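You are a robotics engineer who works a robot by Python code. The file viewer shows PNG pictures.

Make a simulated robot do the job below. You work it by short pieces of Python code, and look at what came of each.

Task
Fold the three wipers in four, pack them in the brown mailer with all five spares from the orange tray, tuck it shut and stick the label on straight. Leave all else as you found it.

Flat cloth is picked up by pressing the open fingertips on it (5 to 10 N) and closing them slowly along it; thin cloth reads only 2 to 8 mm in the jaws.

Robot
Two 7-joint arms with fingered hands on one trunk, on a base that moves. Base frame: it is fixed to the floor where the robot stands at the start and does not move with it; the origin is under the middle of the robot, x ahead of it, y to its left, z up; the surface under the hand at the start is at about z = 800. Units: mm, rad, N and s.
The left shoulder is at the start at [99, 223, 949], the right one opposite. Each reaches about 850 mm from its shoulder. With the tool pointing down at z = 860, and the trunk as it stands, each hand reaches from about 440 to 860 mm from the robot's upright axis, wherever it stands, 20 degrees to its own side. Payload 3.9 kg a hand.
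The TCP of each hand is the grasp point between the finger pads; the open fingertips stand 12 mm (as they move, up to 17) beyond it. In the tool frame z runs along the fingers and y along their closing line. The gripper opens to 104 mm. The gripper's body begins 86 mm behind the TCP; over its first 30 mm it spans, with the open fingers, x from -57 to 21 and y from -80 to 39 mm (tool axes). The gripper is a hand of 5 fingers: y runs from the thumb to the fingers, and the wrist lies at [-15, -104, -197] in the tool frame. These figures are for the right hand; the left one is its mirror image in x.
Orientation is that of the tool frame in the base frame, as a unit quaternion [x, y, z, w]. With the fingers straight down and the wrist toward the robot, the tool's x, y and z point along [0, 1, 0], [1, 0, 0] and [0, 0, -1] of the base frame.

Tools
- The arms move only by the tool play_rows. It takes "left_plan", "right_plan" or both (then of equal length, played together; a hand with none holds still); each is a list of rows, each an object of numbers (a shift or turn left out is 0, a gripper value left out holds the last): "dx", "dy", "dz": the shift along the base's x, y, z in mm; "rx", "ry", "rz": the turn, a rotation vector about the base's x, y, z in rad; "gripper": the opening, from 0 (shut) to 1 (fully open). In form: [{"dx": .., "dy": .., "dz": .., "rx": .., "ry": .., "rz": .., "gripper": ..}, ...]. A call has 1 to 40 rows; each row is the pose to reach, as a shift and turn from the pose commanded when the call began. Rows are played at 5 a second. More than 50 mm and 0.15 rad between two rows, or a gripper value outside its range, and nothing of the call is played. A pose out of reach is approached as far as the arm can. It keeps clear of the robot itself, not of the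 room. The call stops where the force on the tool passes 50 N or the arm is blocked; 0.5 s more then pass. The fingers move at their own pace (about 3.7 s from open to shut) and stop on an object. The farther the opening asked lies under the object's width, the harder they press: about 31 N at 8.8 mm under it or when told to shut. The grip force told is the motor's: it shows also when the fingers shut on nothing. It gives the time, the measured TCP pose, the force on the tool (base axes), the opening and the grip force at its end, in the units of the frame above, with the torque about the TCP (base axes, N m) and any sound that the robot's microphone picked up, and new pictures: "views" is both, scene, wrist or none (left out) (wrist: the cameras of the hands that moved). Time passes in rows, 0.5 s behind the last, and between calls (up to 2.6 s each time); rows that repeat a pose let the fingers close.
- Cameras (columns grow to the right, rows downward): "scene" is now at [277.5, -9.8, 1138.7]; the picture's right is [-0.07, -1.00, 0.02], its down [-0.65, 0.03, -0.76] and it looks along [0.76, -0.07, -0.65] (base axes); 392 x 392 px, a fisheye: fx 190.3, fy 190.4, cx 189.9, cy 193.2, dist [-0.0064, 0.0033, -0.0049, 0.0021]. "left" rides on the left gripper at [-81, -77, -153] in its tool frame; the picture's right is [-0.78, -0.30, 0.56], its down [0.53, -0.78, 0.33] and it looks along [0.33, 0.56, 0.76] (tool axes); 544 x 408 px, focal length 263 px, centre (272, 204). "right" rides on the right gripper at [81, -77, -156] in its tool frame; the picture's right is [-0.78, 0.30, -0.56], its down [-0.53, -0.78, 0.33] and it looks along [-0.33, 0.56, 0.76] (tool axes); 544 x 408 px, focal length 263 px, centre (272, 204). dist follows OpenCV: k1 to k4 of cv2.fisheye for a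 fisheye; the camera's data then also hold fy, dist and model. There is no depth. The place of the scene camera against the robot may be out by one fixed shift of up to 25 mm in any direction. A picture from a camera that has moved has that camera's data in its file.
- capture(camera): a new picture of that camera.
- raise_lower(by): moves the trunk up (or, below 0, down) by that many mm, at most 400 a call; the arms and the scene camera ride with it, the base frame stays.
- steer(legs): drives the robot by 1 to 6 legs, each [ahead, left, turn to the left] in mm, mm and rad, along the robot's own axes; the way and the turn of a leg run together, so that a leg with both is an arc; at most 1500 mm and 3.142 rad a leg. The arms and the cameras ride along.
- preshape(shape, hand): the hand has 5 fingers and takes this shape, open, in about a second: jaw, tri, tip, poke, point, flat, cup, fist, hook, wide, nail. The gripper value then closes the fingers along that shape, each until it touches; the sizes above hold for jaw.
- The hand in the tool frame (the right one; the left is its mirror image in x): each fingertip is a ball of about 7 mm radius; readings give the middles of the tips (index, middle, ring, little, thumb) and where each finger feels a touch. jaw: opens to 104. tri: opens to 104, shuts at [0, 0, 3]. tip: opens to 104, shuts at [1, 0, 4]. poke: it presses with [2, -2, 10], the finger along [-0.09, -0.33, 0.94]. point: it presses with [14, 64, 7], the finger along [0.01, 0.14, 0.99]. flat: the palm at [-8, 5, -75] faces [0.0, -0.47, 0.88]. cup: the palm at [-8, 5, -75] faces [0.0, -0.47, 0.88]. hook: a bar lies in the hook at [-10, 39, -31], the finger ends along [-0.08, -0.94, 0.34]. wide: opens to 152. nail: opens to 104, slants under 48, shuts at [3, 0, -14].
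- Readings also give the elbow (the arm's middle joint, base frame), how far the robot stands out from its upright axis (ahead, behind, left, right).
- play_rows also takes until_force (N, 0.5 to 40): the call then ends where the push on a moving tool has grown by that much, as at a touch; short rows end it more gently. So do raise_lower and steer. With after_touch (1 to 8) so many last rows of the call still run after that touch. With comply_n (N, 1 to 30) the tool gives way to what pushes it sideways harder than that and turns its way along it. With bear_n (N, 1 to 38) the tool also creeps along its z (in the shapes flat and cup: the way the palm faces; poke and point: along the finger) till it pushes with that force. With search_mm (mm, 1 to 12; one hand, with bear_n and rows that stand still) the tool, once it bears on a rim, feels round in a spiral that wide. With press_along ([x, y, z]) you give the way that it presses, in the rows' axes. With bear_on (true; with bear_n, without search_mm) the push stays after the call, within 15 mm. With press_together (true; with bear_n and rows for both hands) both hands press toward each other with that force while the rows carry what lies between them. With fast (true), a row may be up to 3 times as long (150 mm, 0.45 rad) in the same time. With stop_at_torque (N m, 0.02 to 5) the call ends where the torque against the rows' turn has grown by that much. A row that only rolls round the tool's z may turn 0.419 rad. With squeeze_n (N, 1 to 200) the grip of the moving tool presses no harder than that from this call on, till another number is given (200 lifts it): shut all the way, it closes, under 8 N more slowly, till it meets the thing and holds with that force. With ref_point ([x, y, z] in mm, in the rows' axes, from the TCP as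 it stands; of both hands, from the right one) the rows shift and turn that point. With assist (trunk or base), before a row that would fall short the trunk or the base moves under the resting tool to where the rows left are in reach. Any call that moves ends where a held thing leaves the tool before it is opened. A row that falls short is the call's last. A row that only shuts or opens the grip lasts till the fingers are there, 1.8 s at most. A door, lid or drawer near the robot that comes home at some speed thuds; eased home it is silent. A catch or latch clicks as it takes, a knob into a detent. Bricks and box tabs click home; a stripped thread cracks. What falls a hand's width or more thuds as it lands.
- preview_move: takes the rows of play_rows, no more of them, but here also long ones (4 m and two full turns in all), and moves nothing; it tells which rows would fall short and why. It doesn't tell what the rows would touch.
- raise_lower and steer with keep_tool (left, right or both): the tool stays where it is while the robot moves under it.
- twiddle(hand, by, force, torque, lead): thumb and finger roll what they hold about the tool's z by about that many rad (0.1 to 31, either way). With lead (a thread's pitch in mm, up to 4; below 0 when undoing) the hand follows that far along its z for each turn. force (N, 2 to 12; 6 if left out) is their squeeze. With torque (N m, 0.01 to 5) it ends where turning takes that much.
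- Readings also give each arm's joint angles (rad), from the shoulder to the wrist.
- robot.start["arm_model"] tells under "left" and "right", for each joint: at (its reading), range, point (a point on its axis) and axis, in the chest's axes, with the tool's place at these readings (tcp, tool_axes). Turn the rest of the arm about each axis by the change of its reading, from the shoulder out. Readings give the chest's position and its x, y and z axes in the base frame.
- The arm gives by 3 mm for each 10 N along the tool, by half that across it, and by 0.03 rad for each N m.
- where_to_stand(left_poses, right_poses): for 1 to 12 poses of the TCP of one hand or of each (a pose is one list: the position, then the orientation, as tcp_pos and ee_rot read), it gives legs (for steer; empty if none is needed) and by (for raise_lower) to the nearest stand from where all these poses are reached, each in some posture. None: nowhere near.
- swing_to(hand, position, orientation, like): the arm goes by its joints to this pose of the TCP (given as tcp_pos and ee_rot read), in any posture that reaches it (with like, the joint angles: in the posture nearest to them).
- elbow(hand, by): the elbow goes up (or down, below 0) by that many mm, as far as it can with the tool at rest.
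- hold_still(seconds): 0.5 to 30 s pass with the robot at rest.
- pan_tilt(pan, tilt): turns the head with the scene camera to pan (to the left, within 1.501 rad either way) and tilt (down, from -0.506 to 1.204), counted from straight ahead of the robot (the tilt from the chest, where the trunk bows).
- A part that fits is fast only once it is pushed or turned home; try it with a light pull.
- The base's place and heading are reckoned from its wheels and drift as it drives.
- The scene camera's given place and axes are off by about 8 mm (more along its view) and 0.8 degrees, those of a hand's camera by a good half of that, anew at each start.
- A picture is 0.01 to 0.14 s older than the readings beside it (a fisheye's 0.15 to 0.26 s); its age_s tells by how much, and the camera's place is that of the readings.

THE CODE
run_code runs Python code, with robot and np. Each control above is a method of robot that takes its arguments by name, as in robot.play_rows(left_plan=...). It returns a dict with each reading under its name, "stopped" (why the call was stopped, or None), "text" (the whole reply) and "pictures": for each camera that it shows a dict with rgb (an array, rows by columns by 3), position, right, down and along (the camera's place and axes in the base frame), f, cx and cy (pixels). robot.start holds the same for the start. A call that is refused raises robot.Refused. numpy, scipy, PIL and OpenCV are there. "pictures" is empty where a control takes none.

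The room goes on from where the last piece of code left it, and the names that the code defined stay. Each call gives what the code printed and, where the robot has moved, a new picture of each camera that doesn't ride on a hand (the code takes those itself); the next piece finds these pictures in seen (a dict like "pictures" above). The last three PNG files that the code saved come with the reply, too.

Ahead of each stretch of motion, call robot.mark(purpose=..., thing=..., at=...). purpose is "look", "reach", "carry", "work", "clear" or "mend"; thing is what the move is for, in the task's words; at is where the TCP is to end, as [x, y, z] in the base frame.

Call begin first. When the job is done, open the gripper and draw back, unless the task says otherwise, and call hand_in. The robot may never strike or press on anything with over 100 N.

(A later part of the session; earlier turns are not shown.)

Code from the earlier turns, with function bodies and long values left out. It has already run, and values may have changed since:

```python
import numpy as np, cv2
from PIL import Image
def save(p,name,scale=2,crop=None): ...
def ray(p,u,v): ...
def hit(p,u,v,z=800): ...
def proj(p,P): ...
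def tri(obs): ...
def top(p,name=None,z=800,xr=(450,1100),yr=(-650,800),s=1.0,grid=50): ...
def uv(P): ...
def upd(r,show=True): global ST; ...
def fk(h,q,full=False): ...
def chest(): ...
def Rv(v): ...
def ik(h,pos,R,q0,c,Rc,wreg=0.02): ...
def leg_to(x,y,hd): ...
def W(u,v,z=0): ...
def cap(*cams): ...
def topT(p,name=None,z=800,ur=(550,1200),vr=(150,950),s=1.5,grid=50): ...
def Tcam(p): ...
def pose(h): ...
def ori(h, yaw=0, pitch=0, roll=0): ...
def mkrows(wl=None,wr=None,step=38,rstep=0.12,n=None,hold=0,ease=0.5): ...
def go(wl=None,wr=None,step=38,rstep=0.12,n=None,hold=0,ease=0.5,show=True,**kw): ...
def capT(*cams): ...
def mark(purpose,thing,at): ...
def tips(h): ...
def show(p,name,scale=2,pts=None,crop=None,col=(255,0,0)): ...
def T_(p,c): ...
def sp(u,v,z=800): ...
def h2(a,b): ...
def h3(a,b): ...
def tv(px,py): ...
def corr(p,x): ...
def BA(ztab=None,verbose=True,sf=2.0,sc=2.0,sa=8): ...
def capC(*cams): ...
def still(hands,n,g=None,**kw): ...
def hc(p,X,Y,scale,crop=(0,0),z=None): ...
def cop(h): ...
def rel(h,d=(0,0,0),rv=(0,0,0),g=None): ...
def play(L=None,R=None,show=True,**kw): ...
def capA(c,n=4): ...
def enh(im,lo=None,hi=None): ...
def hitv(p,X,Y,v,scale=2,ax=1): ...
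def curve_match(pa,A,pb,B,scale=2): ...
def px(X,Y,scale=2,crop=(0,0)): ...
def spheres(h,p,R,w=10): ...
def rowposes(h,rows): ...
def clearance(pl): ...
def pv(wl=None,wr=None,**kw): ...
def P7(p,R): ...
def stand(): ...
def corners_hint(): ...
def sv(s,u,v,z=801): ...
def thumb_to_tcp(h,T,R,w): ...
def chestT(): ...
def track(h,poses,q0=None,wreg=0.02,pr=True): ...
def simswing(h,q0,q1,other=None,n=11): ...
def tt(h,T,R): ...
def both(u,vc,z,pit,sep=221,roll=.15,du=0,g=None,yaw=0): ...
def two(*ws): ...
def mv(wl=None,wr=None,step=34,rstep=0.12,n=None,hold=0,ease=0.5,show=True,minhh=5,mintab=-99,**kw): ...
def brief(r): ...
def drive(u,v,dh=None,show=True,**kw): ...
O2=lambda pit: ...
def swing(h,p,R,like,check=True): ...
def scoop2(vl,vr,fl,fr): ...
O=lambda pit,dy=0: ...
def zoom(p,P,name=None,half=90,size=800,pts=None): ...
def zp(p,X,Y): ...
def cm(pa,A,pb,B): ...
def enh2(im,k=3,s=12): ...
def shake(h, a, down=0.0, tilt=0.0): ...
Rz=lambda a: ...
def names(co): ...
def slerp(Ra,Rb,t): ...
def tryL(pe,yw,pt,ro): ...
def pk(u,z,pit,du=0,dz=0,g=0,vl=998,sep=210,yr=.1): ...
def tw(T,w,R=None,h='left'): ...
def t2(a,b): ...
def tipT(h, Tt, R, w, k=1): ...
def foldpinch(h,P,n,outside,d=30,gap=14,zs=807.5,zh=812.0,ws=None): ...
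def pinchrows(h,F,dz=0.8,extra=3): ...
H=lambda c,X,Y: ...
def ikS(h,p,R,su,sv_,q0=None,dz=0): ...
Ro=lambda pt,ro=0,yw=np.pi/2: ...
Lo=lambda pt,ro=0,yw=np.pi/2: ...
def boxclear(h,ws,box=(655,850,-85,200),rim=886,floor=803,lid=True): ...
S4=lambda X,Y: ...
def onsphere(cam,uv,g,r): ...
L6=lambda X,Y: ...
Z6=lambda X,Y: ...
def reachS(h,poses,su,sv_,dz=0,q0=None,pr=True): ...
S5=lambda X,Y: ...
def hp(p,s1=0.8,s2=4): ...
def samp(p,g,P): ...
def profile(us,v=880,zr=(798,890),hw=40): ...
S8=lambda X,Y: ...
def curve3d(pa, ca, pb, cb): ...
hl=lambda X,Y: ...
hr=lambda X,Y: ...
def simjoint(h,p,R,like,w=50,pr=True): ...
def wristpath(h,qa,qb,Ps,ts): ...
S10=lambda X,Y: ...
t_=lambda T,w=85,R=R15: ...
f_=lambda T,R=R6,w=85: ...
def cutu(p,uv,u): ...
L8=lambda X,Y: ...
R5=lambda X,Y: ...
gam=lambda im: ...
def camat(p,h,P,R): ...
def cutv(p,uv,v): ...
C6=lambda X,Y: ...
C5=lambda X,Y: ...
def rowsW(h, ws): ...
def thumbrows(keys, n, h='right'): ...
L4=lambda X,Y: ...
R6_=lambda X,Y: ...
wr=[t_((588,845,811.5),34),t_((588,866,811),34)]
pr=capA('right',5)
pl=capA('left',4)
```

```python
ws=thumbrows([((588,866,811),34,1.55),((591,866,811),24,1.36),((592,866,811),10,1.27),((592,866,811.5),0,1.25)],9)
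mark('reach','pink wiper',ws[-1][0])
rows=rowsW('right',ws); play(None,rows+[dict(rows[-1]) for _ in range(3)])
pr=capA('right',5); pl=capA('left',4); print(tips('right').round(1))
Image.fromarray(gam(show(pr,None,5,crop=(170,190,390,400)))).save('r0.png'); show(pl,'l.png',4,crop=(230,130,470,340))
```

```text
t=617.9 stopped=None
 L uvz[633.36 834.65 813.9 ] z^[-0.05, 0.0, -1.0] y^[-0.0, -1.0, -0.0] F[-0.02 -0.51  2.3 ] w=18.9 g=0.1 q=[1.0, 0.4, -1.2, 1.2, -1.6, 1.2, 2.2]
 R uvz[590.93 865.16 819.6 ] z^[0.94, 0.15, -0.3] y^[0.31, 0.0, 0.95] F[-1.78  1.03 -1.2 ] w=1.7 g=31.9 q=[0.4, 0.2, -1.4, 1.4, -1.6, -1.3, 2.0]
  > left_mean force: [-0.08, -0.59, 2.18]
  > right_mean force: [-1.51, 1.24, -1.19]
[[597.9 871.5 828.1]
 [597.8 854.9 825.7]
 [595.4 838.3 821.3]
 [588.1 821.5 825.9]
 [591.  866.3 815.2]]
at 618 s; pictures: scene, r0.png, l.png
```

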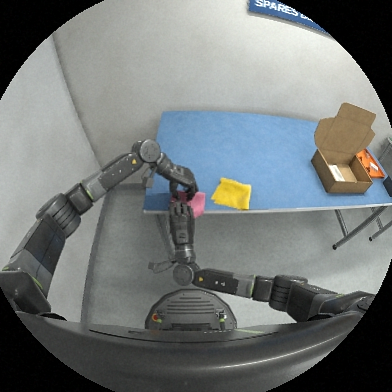

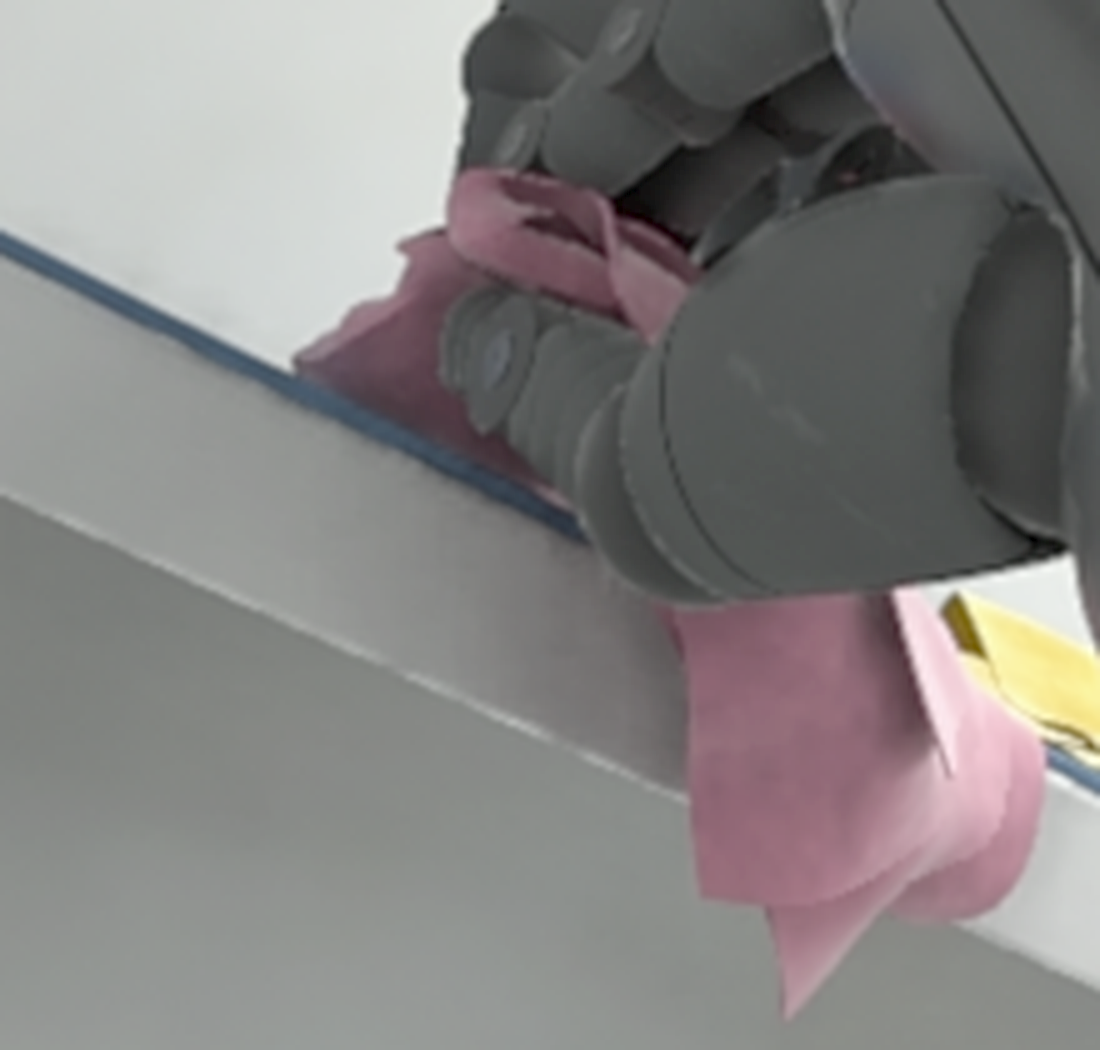

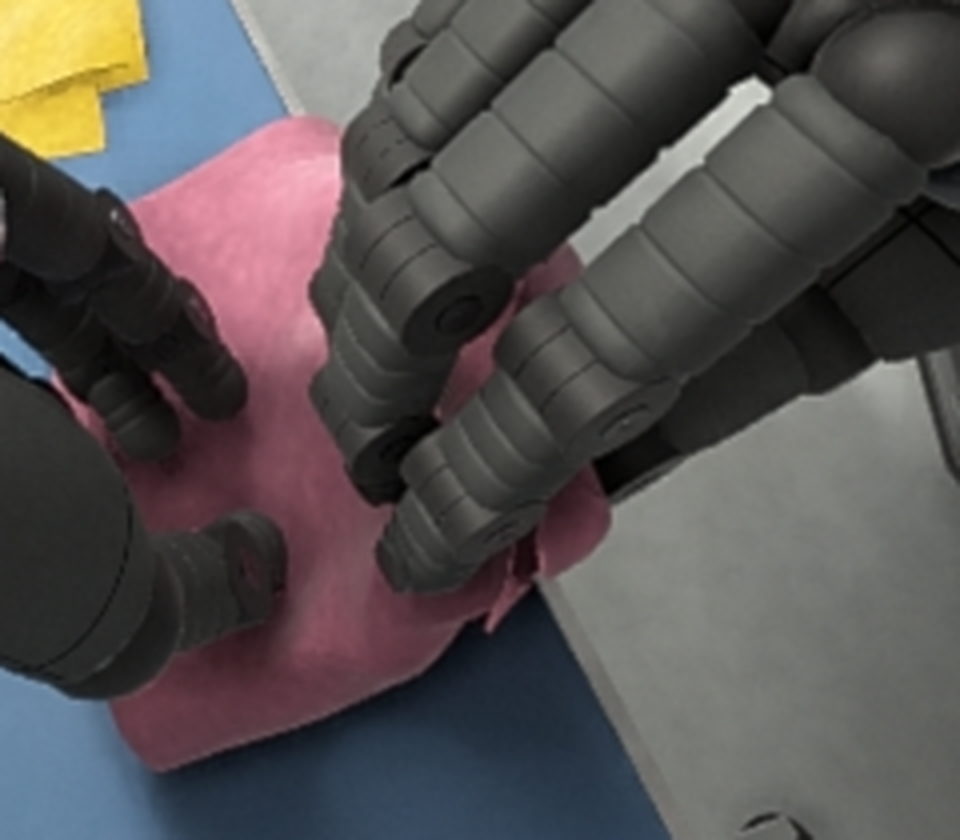

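```python
Rl0=pose('left')[1]; Rr0=pose('right')[1]
RLs=shake('left',-1.2,.25); Rup=ori('right',.1,.15,.15)
mark('carry','pink wiper',(650,820,1010))
mv([((636,838,832),Rl0,30),((645,870,866),Rl0,30),((650,930,900),slerp(Rl0,RLs,.2),30)],None,step=26,show=False)
wl=[((645,960,915),slerp(Rl0,RLs,.45),34),((632,975,930),slerp(Rl0,RLs,.75),34),((620,975,940),RLs,34)]
wr=[((600,858,870),ori('right',0,1.0,.15),0),((625,838,945),ori('right',.05,.55,.15),0),((650,820,1010),Rup,0)]
track('left',wl); pv(wl,wr,step=24,rstep=.1)
```

```text
0 [1.32, 0.93, -1.63, 1.47, -0.47, 0.64, 2.28] e=0,0.00 elbow [ 359. 1290. 1117.]
1 [1.13, 1.12, -1.59, 1.76, 0.38, 0.23, 1.89] e=0,0.00 elbow [ 298. 1326. 1106.]
2 [0.11, 0.82, -0.38, 2.03, 0.66, -0.32, 1.55] e=0,0.00 elbow [ 192. 1273.  952.]
20 rows: every row is in reach || hand-hand (85, 0, 12, 12)  table (np.float64(6.9), 0, 'right', 16)
at 621 s; pictures: scene
```

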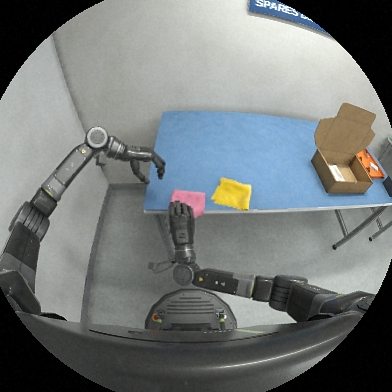

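```python
mv(wl,wr,step=24,rstep=.1)
ps=capA('scene',2); pr=capC('right'); pl=capC('left')
show(pr,'r.png',2); show(pl,'l.png',2); show(ps,'s.png',7,crop=(130,120,250,240))
```

```text
20 rows hand-hand (85, 0, 12, 12)  table (np.float64(6.9), 0, 'right', 16)
t=625.9 stopped=None
 L uvz[620.06 974.7  941.1 ] z^[0.35, -0.9, -0.25] y^[0.93, 0.36, -0.0] F[0.5  0.69 0.2 ] w=33.8 g=0.0 q=[0.5, 1.1, -0.9, 2.0, -0.4, -0.3, 2.9]
 R uvz[ 649.95  820.18 1010.3 ] z^[0.13, 0.16, -0.98] y^[0.98, 0.1, 0.15] F[ 0.56 -0.32  0.1 ] w=1.4 g=30.8 q=[1.0, 0.2, -0.8, 1.9, 0.4, -1.7, 0.9]
at 626 s; pictures: scene, r.png, l.png, s.png
```

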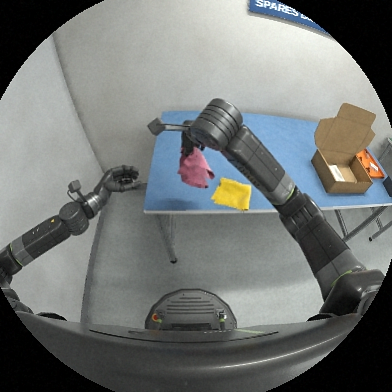

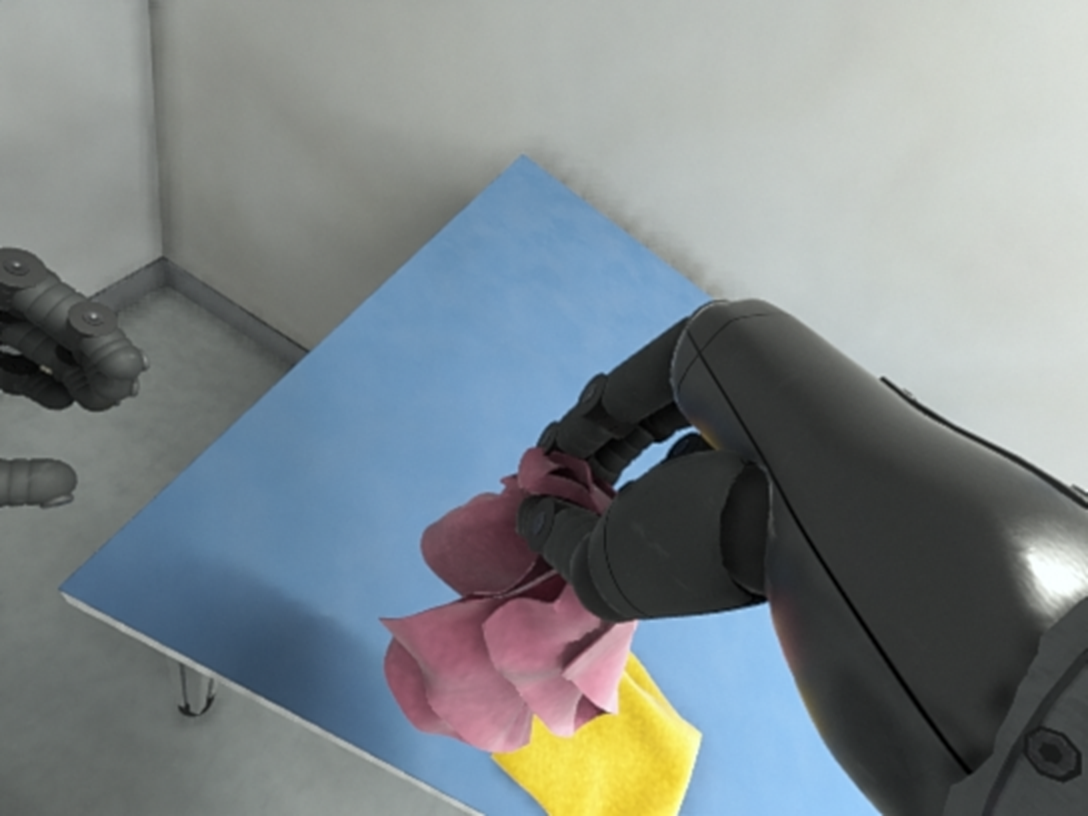

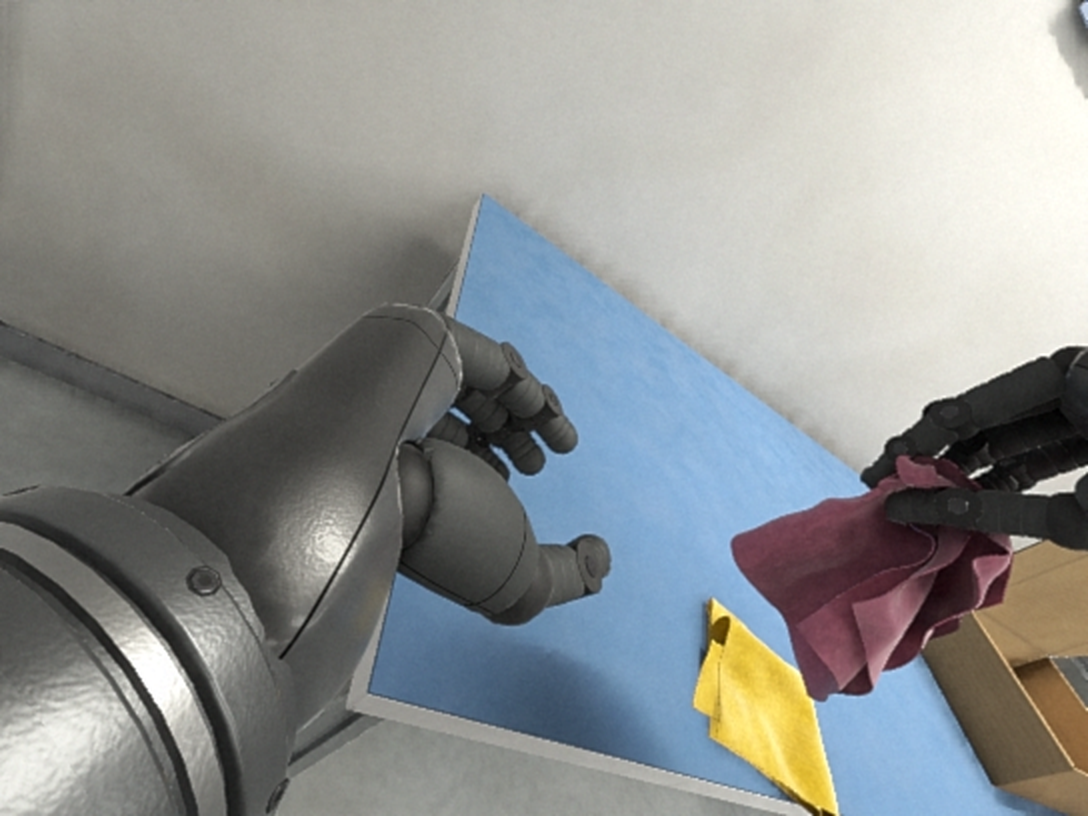

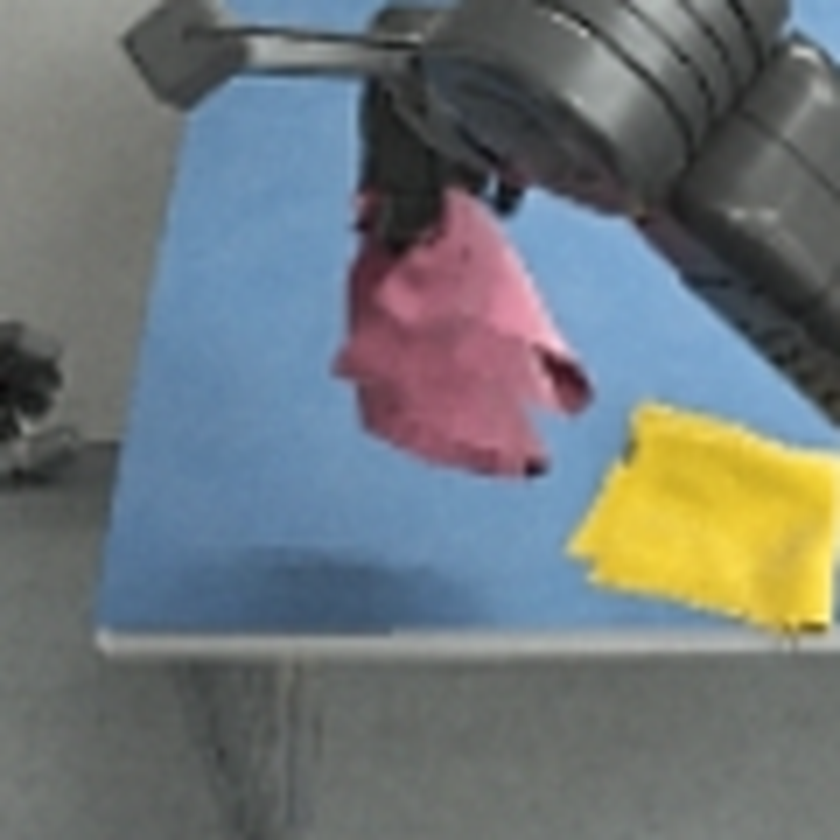

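```python
ps=capA('scene',3); pr=capA('right',3); pl=capA('left',3)
Image.fromarray(gam(show(pl,None,6,crop=(355,215,525,365)))).save('l.png'); show(pr,'r.png',6,crop=(180,210,340,385))
print(tri([H(pl,732,542),H(pr,422,540)])); print(tri([H(pl,852,603),H(pr,378,618)]))
```

```text
(array([657.68, 844.  , 927.9 ]), [3.6038632706295655, 3.6038827696217672])
(array([602.28, 847.92, 975.66]), [0.9921882153324193, 0.99164143601616])
at 626 s; pictures: l.png, r.png
```

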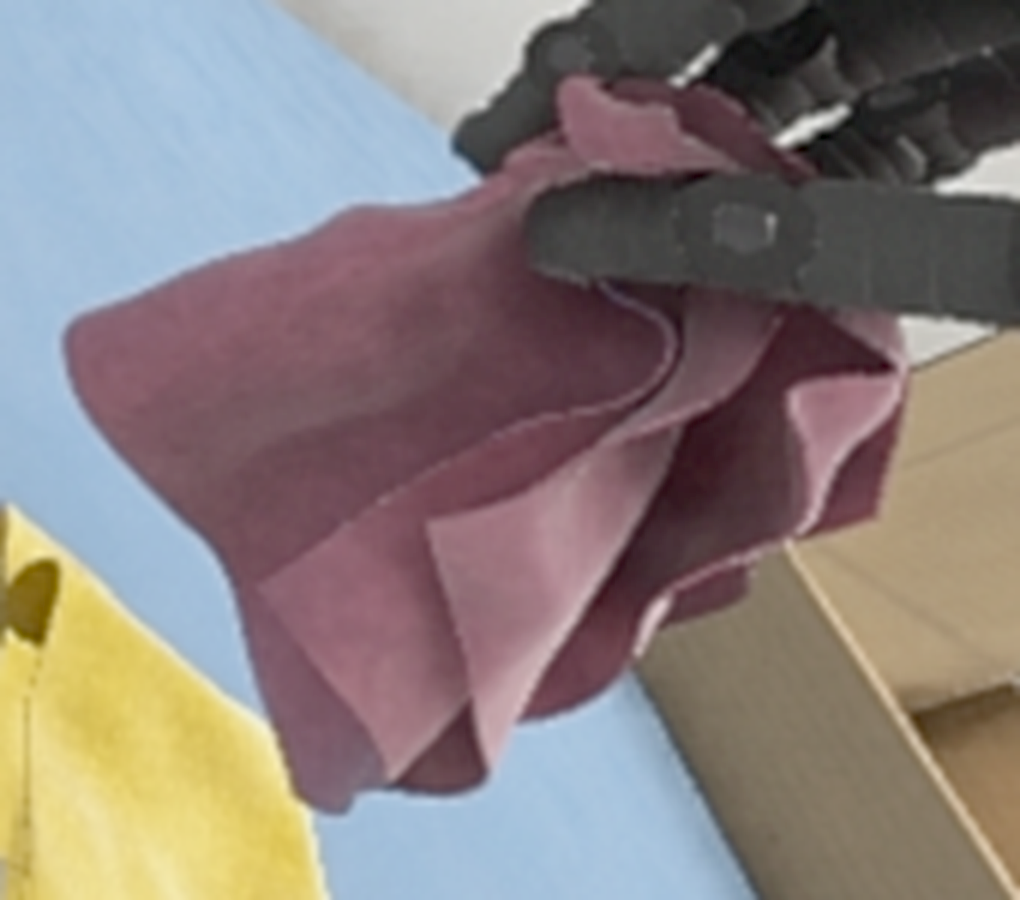

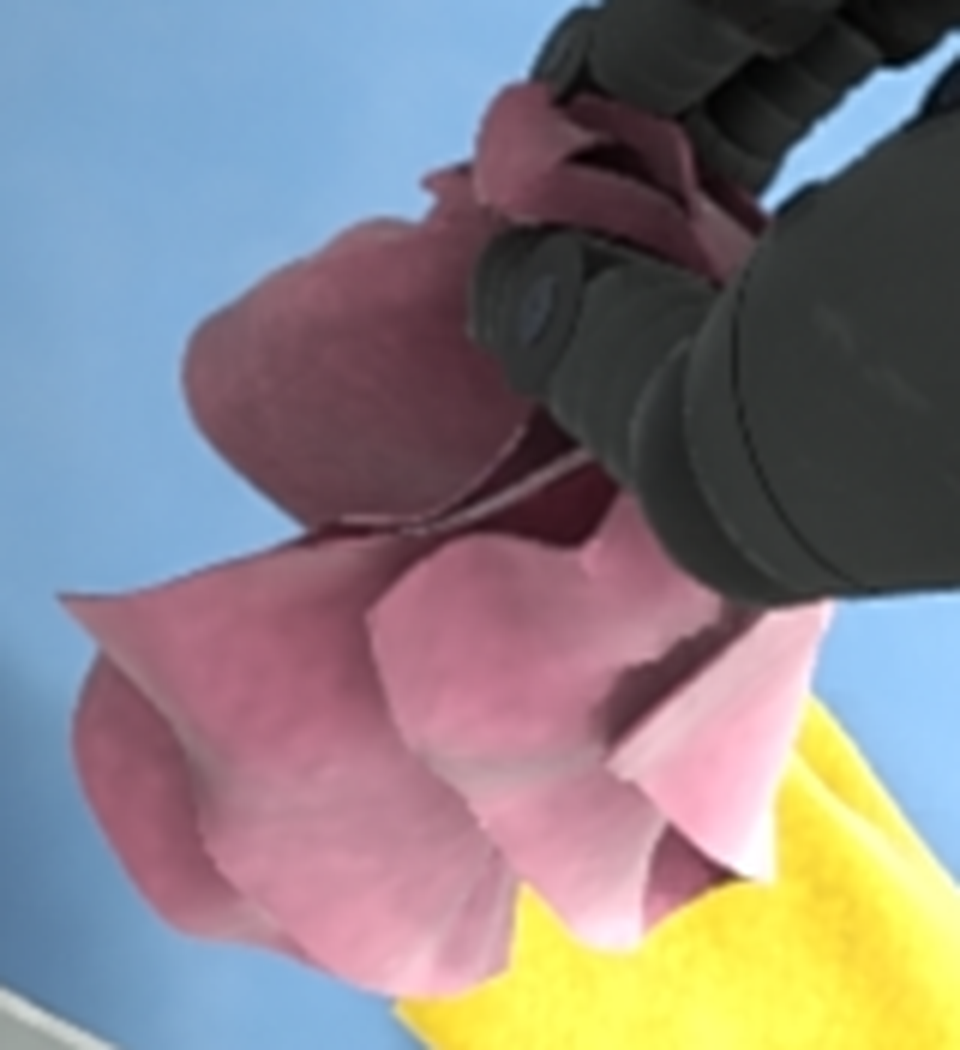

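```python
L6_=lambda X,Y:(pl,355+(X+.5)/6-.5,215+(Y+.5)/6-.5); R6_=lambda X,Y:(pr,180+(X+.5)/6-.5,210+(Y+.5)/6-.5)
print('fold',curve3d(L6_,[(480,185),(350,207),(220,260),(68,335)],R6_,[(440,195),(410,222),(360,225),(280,270),(215,320),(185,370)]))
print('S2',curve3d(L6_,[(100,430),(170,505),(220,555)],R6_,[(185,370),(205,425),(260,485),(310,527),(340,540)]))
print('bottom hem',curve3d(L6_,[(600,290),(665,350),(620,400),(500,430),(380,500),(262,585)],R6_,[(530,420),(480,480),(430,520),(345,520),(250,560),(150,600)]))
print('bottom corner?',curve3d(L6_,[(262,585),(395,780),(340,812)],R6_,[(100,660),(75,740),(120,860),(200,935),(300,955),(440,995)]))
print(tips('right').round())
```

```text
fold [(array([ 654.7,  833.9, 1001.8]), 0.05), (array([665.3, 830.6, 980.9]), 0.06), (array([663.9, 838. , 958.7]), 0.06), (array([664. , 841.4, 927.2]), 0.07)]
S2 [(array([648.6, 833.8, 923.2]), 0.07), (array([646.3, 805.7, 916.8]), 0.44), (array([638.5, 806.3, 923.9]), 5.27)]
bottom hem [(array([ 637.8,  814.1, 1003.5]), 3.28), (array([ 627.4,  816.1, 1007.9]), 0.05), (array([623.1, 816.7, 998.8]), 0.05), (array([628.8, 812.4, 979.8]), 0.06), (array([618.8, 828. , 963.1]), 0.06), (array([614.6, 831.8, 941.3]), 2.12)]
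bottom corner? [(array([608.6, 835.4, 942.8]), 1.81), (array([587. , 812.3, 940.8]), 0.06), (array([588.7, 802.7, 925.7]), 0.06)]
[[ 660.  827. 1008.]
 [ 659.  809. 1006.]
 [ 656.  794. 1006.]
 [ 658.  777. 1017.]
 [ 646.  821. 1008.]]
at 626 s; pictures: none, as the robot has not moved
```

```python
RLs=shake('left',-1.4,.15); Rup2=ori('right',.75,.15,.15)
wl=[((634,925,955),shake('left',-1.3,.2),42),((645,880,972),RLs,42)]
wr=[((650,820,1010),ori('right',.5,.15,.15),0),((650,820,1010),Rup2,0)]
mark('reach','pink wiper',(654,821,966))
mv(wl,wr,step=16,rstep=.07)
ps=capA('scene',2); pr=capC('right'); pl=capC('left')
Image.fromarray(gam(show(pl,None,5,crop=(250,180,470,390)))).save('l.png'); show(pr,'r.png',5,crop=(140,170,340,385))
```

```text
11 rows hand-hand (48, 10, 12, 12)  table (np.float64(109.9), 5, 'left', 15)
t=628.7 stopped=None
 L uvz[645.31 879.79 971.3 ] z^[0.17, -0.97, -0.16] y^[0.98, 0.17, 0.01] F[ 0.3   0.66 -0.1 ] w=40.8 g=0.0 q=[0.7, 0.9, -1.1, 1.9, -0.1, -0.2, 2.6]
 R uvz[ 650.34  819.64 1010.3 ] z^[-0.0, 0.21, -0.98] y^[0.73, 0.67, 0.15] F[ 0.56 -0.32  0.3 ] w=0.2 g=30.9 q=[1.0, 0.3, -0.7, 1.8, 0.9, -1.4, 0.3]
at 629 s; pictures: scene, l.png, r.png
```

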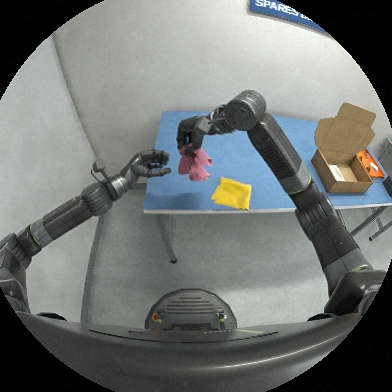

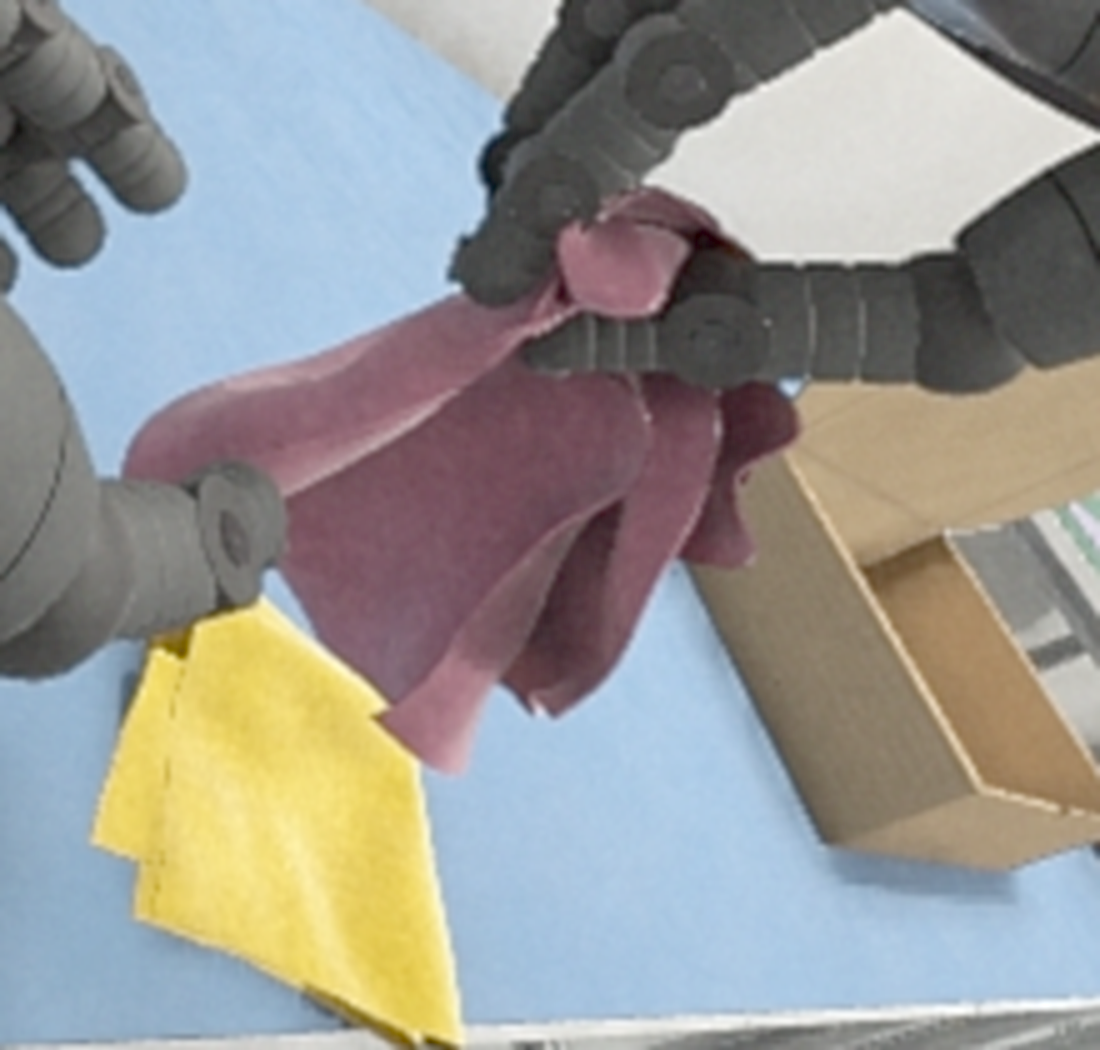

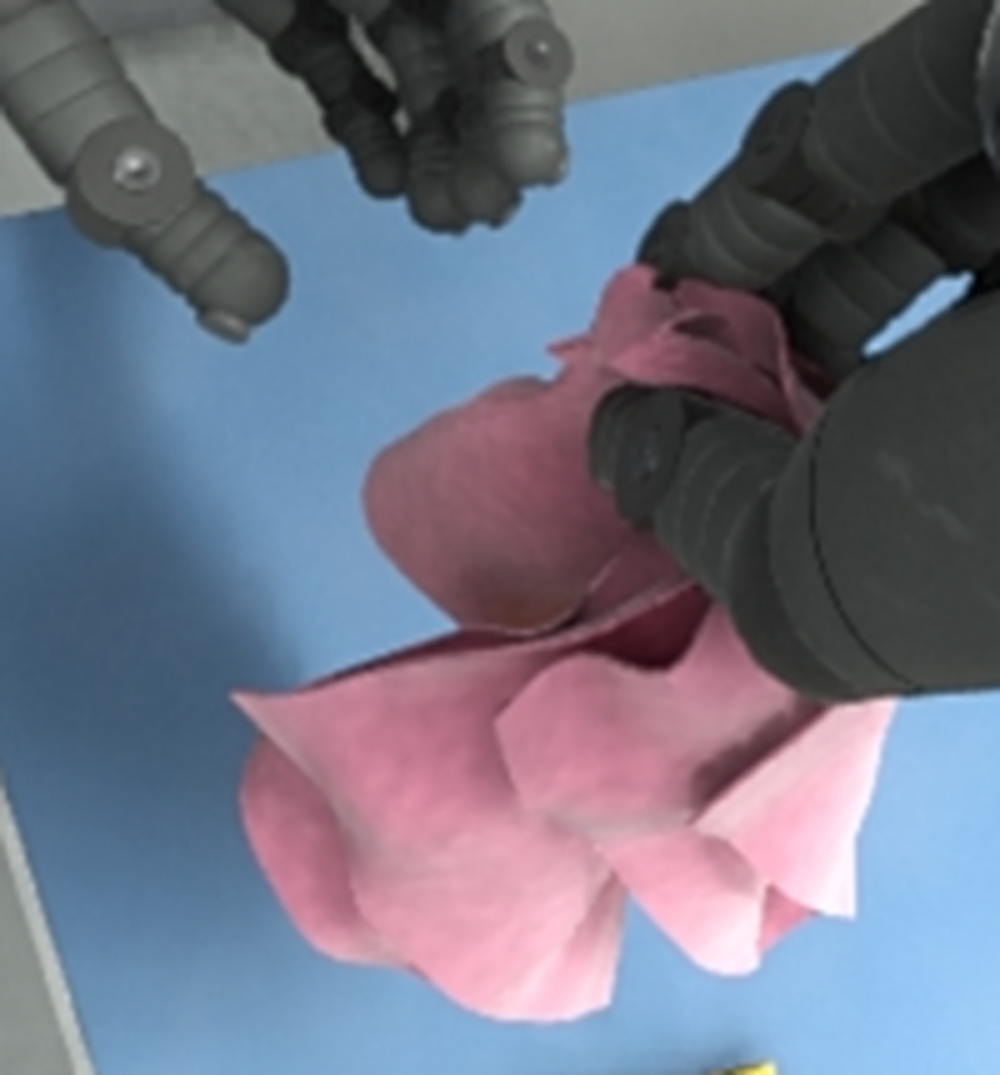

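```python
mv([((648,850,969),RLs,33),((652,821,967),RLs,33)],None,step=14,minhh=0)
pr=capC('right'); pl=capC('left')
Image.fromarray(gam(show(pl,None,5,crop=(230,170,450,380)))).save('l.png'); show(pr,'r.png',5,crop=(140,170,340,385))
```

```text
5 rows hand-hand (21, 4, 12, 13)  table (np.float64(119.6), 4, 'left', 15)
t=631.0 stopped=None
 L uvz[652.1  821.94 967.6 ] z^[0.16, -0.98, -0.14] y^[0.99, 0.17, 0.0] F[ 0.08  0.11 -0.4 ] w=33.8 g=0.0 q=[0.8, 0.7, -1.1, 1.9, -0.1, -0.3, 2.6]
 R uvz[ 650.38  819.34 1010.  ] z^[-0.0, 0.21, -0.98] y^[0.73, 0.67, 0.15] F[ 0.57 -0.42  0.4 ] w=0.2 g=31.3 q=[1.0, 0.3, -0.7, 1.8, 0.9, -1.4, 0.3]
at 631 s; pictures: scene, l.png, r.png
```

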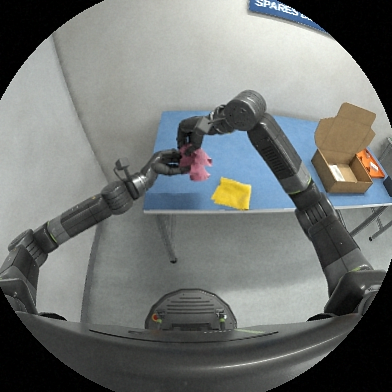

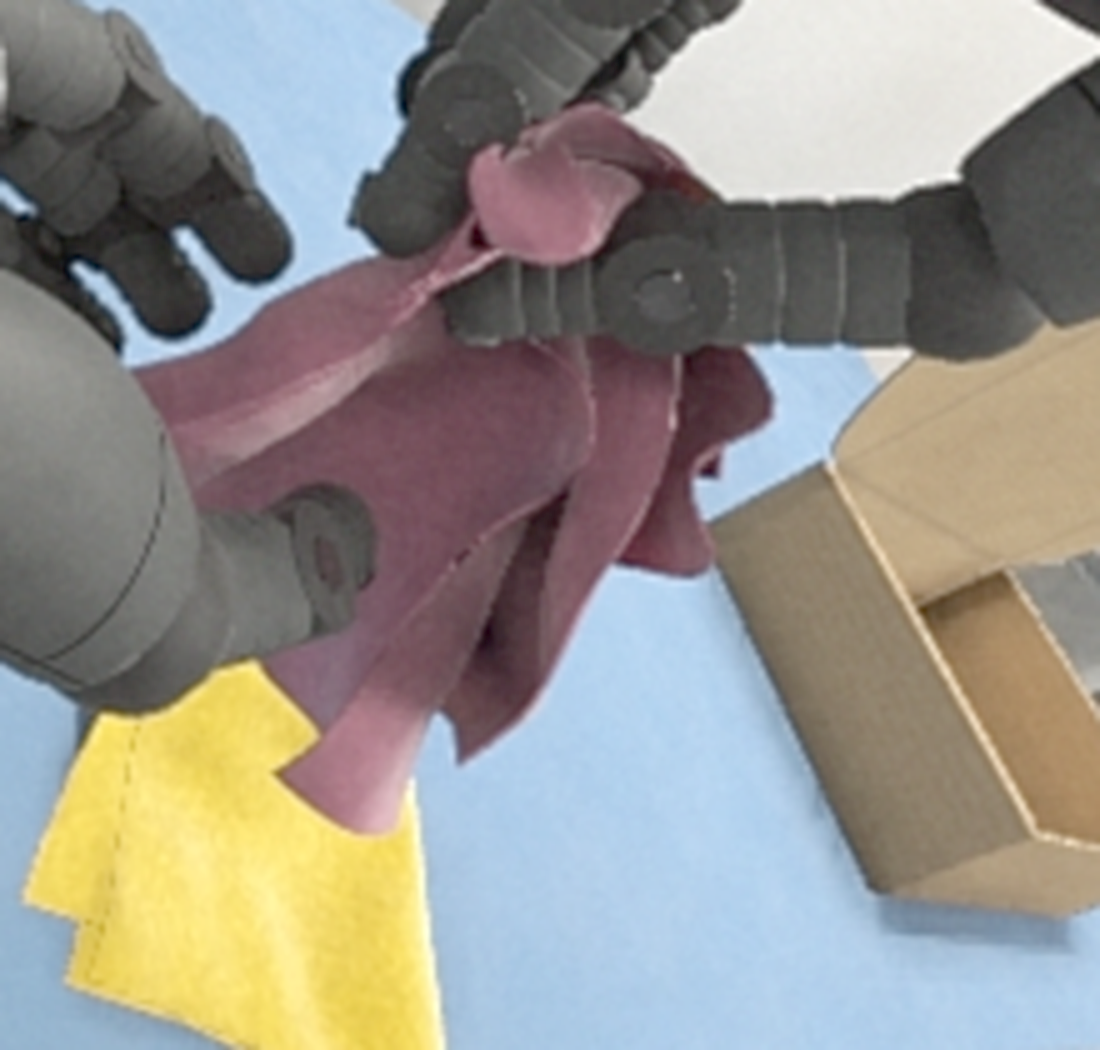

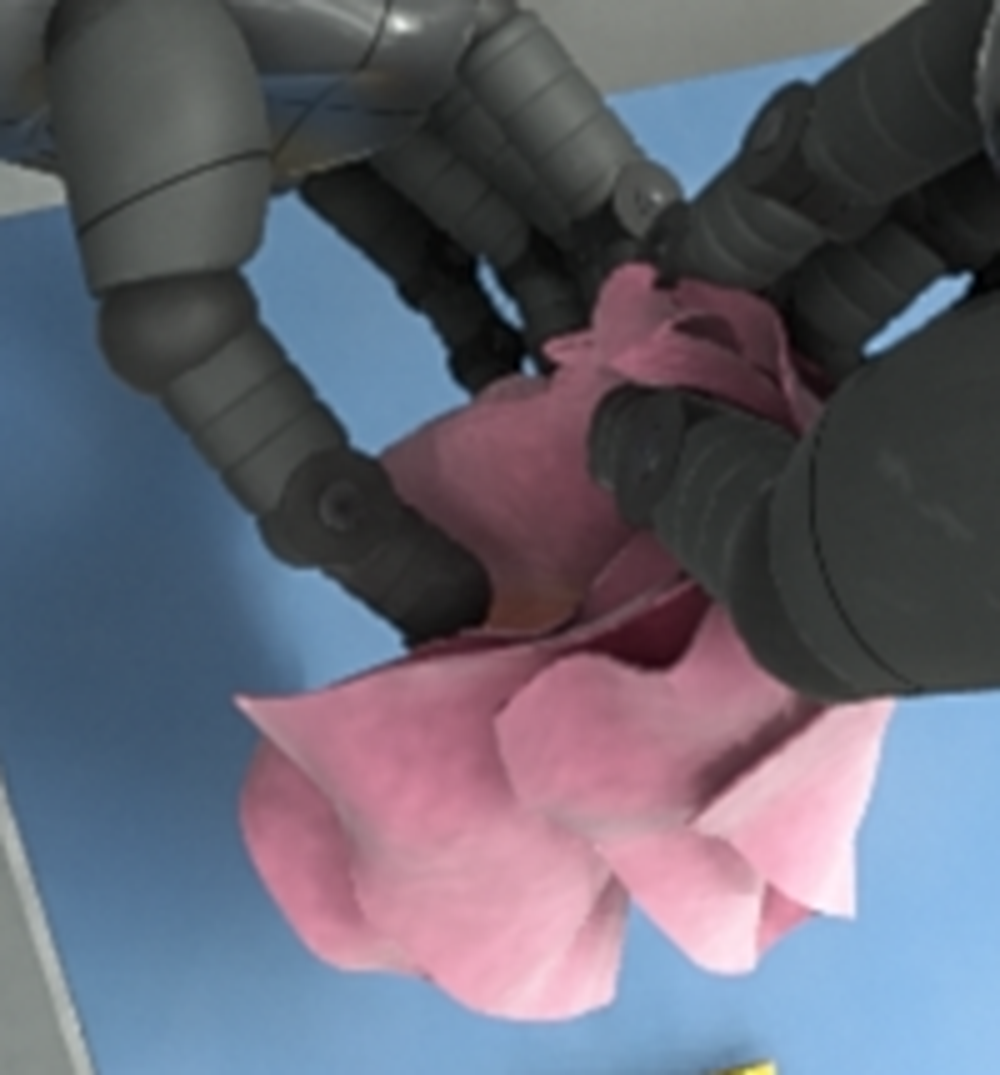

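```python
still(['left'],8,g=0)
pl0,Rl0=pose('left'); pr0,Rr0=pose('right')
wl=[];wr=[]
for t in (.33,.66,1):
    M=Rv([1.2*t,0,0]); c_=pl0+np.array([0,10,35])*t
    wl.append((c_,M@Rl0,0)); wr.append((c_+M@(pr0-pl0)*(1-.06*t),M@Rr0,0))
print(wl[-1][1].round(2),wr[-1][0].round(),wr[-1][1].round(2)); track('left',wl); track('right',wr); pv(wl,wr,rstep=.1)
pl=capC('left'); Image.fromarray(gam(show(pl,None,5,crop=(230,170,450,380)))).save('l.png')
```

```text
t=634.4 stopped=None
 L uvz[652.18 822.06 968.  ] z^[0.16, -0.98, -0.14] y^[0.99, 0.17, 0.0] F[0.71 0.62 0.8 ] w=0.0 g=31.2 q=[0.8, 0.7, -1.1, 1.9, -0.1, -0.3, 2.6]
 R uvz[ 650.27  819.42 1009.7 ] z^[-0.0, 0.21, -0.98] y^[0.73, 0.67, 0.15] F[ 0.11 -0.69 -0.9 ] w=0.2 g=31.0 q=[1.0, 0.3, -0.7, 1.8, 0.9, -1.4, 0.3]
  > left_mean force: [0.41, 0.24, 0.08]
  > right_mean force: [0.26, -0.61, -0.26]
[[-0.02  0.99  0.16]
 [ 0.97  0.06 -0.22]
 [-0.23  0.16 -0.96]] [ 650.  795. 1015.] [[-0.69  0.73 -0.  ]
 [ 0.11  0.11  0.99]
 [ 0.72  0.68 -0.16]]
0 [0.72, 0.61, -0.85, 1.98, 0.54, -0.77, 1.6] e=0,0.00 elbow [ 342. 1216.  973.]
1 [1.03, 0.59, -1.05, 2.01, 0.56, -1.16, 1.54] e=0,0.00 elbow [ 399. 1207. 1033.]
2 [1.51, 0.5, -1.48, 1.94, 0.72, -1.38, 1.6] e=0,0.00 elbow [ 453. 1180. 1153.]
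0 [0.91, 0.58, -0.76, 1.79, 1.29, -0.9, 0.24] e=0,0.00 elbow [ 392.  427. 1010.]
1 [0.59, 0.45, -0.44, 1.73, 1.58, -0.78, -0.13] e=0,0.00 elbow [338. 458. 935.]
2 [0.4, 0.18, -0.17, 1.57, 1.92, -0.86, -0.53] e=0,0.00 elbow [297. 536. 884.]
14 rows: every row is in reach || hand-hand (14, 13, 12, 13)  table (np.float64(109.1), 13, 'right', 3)
at 635 s; pictures: scene, l.png
```

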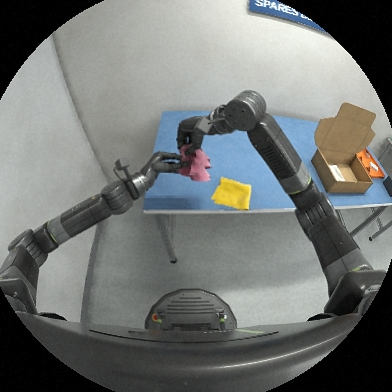

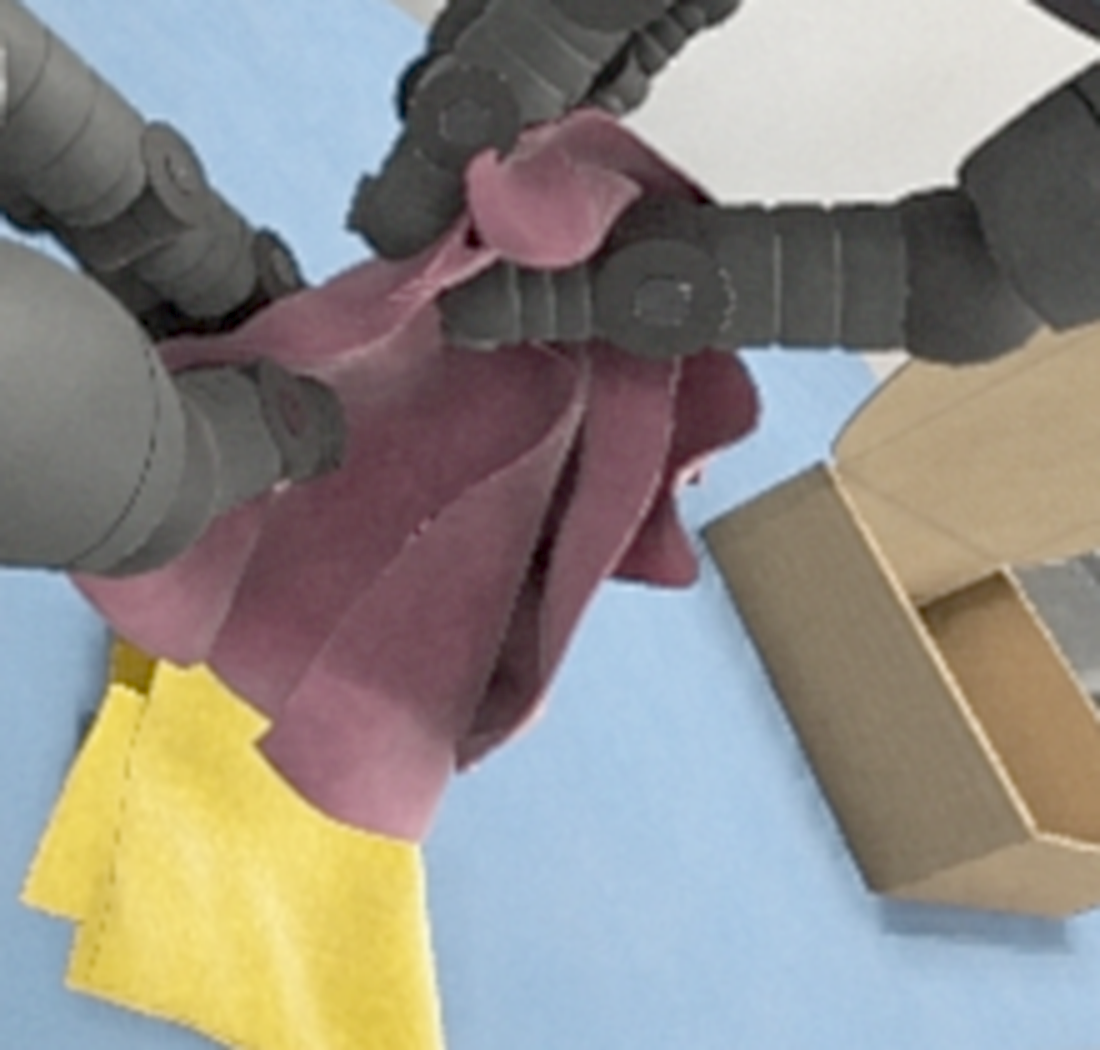

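```python
mark('carry','pink wiper',wl[-1][0])
mv(wl,wr,rstep=.1,minhh=0)
mark('clear','pink wiper',(635,690,1010))
play(None,[rel('right',(0,-1.5*i,0),g=32) for i in range(1,5)],show=False)
pr0,Rr0=pose('right')
mv(None,[(pr0+np.array([0,-35,6]),Rr0,34),((640,690,1015),slerp(Rr0,ori('right',.6,.5,.5),.5),40)],step=22,minhh=0)
ps=capA('scene',2); pr=capC('right'); pl=capC('left')
show(pr,'r.png',2); show(pl,'l.png',2); show(ps,'s.png',7,crop=(130,120,250,240))
```

```text
14 rows hand-hand (14, 13, 12, 13)  table (np.float64(109.1), 13, 'right', 3)
t=638.1 stopped=None
 L uvz[ 651.64  831.79 1002.1 ] z^[0.16, -0.22, -0.96] y^[0.99, 0.06, 0.15] F[-0.11  1.3   0.  ] w=0.0 g=30.9 q=[1.8, 0.5, -1.8, 2.0, 0.8, -1.2, 1.8]
 R uvz[ 650.74  793.57 1014.9 ] z^[0.0, 0.99, -0.16] y^[0.73, 0.1, 0.68] F[-1.51  0.57  0.8 ] w=0.0 g=31.1 q=[0.4, 0.2, -0.2, 1.6, 1.9, -0.9, -0.5]
6 rows hand-hand (35, 0, 9, 12)  table (np.float64(112.2), 0, 'right', 3)
t=641.2 stopped=None
 L uvz[ 651.64  831.18 1002.1 ] z^[0.16, -0.22, -0.96] y^[0.99, 0.06, 0.15] F[-0.31  0.66 -0.2 ] w=0.0 g=30.7 q=[1.8, 0.5, -1.8, 2.0, 0.8, -1.2, 1.8]
 R uvz[ 639.59  690.03 1014.4 ] z^[0.04, 0.87, -0.49] y^[0.72, 0.32, 0.61] F[0.02 0.51 0.6 ] w=39.3 g=0.1 q=[0.4, 0.6, -0.2, 1.7, 1.8, -0.9, -0.3]
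at 641 s; pictures: scene, r.png, l.png, s.png
```

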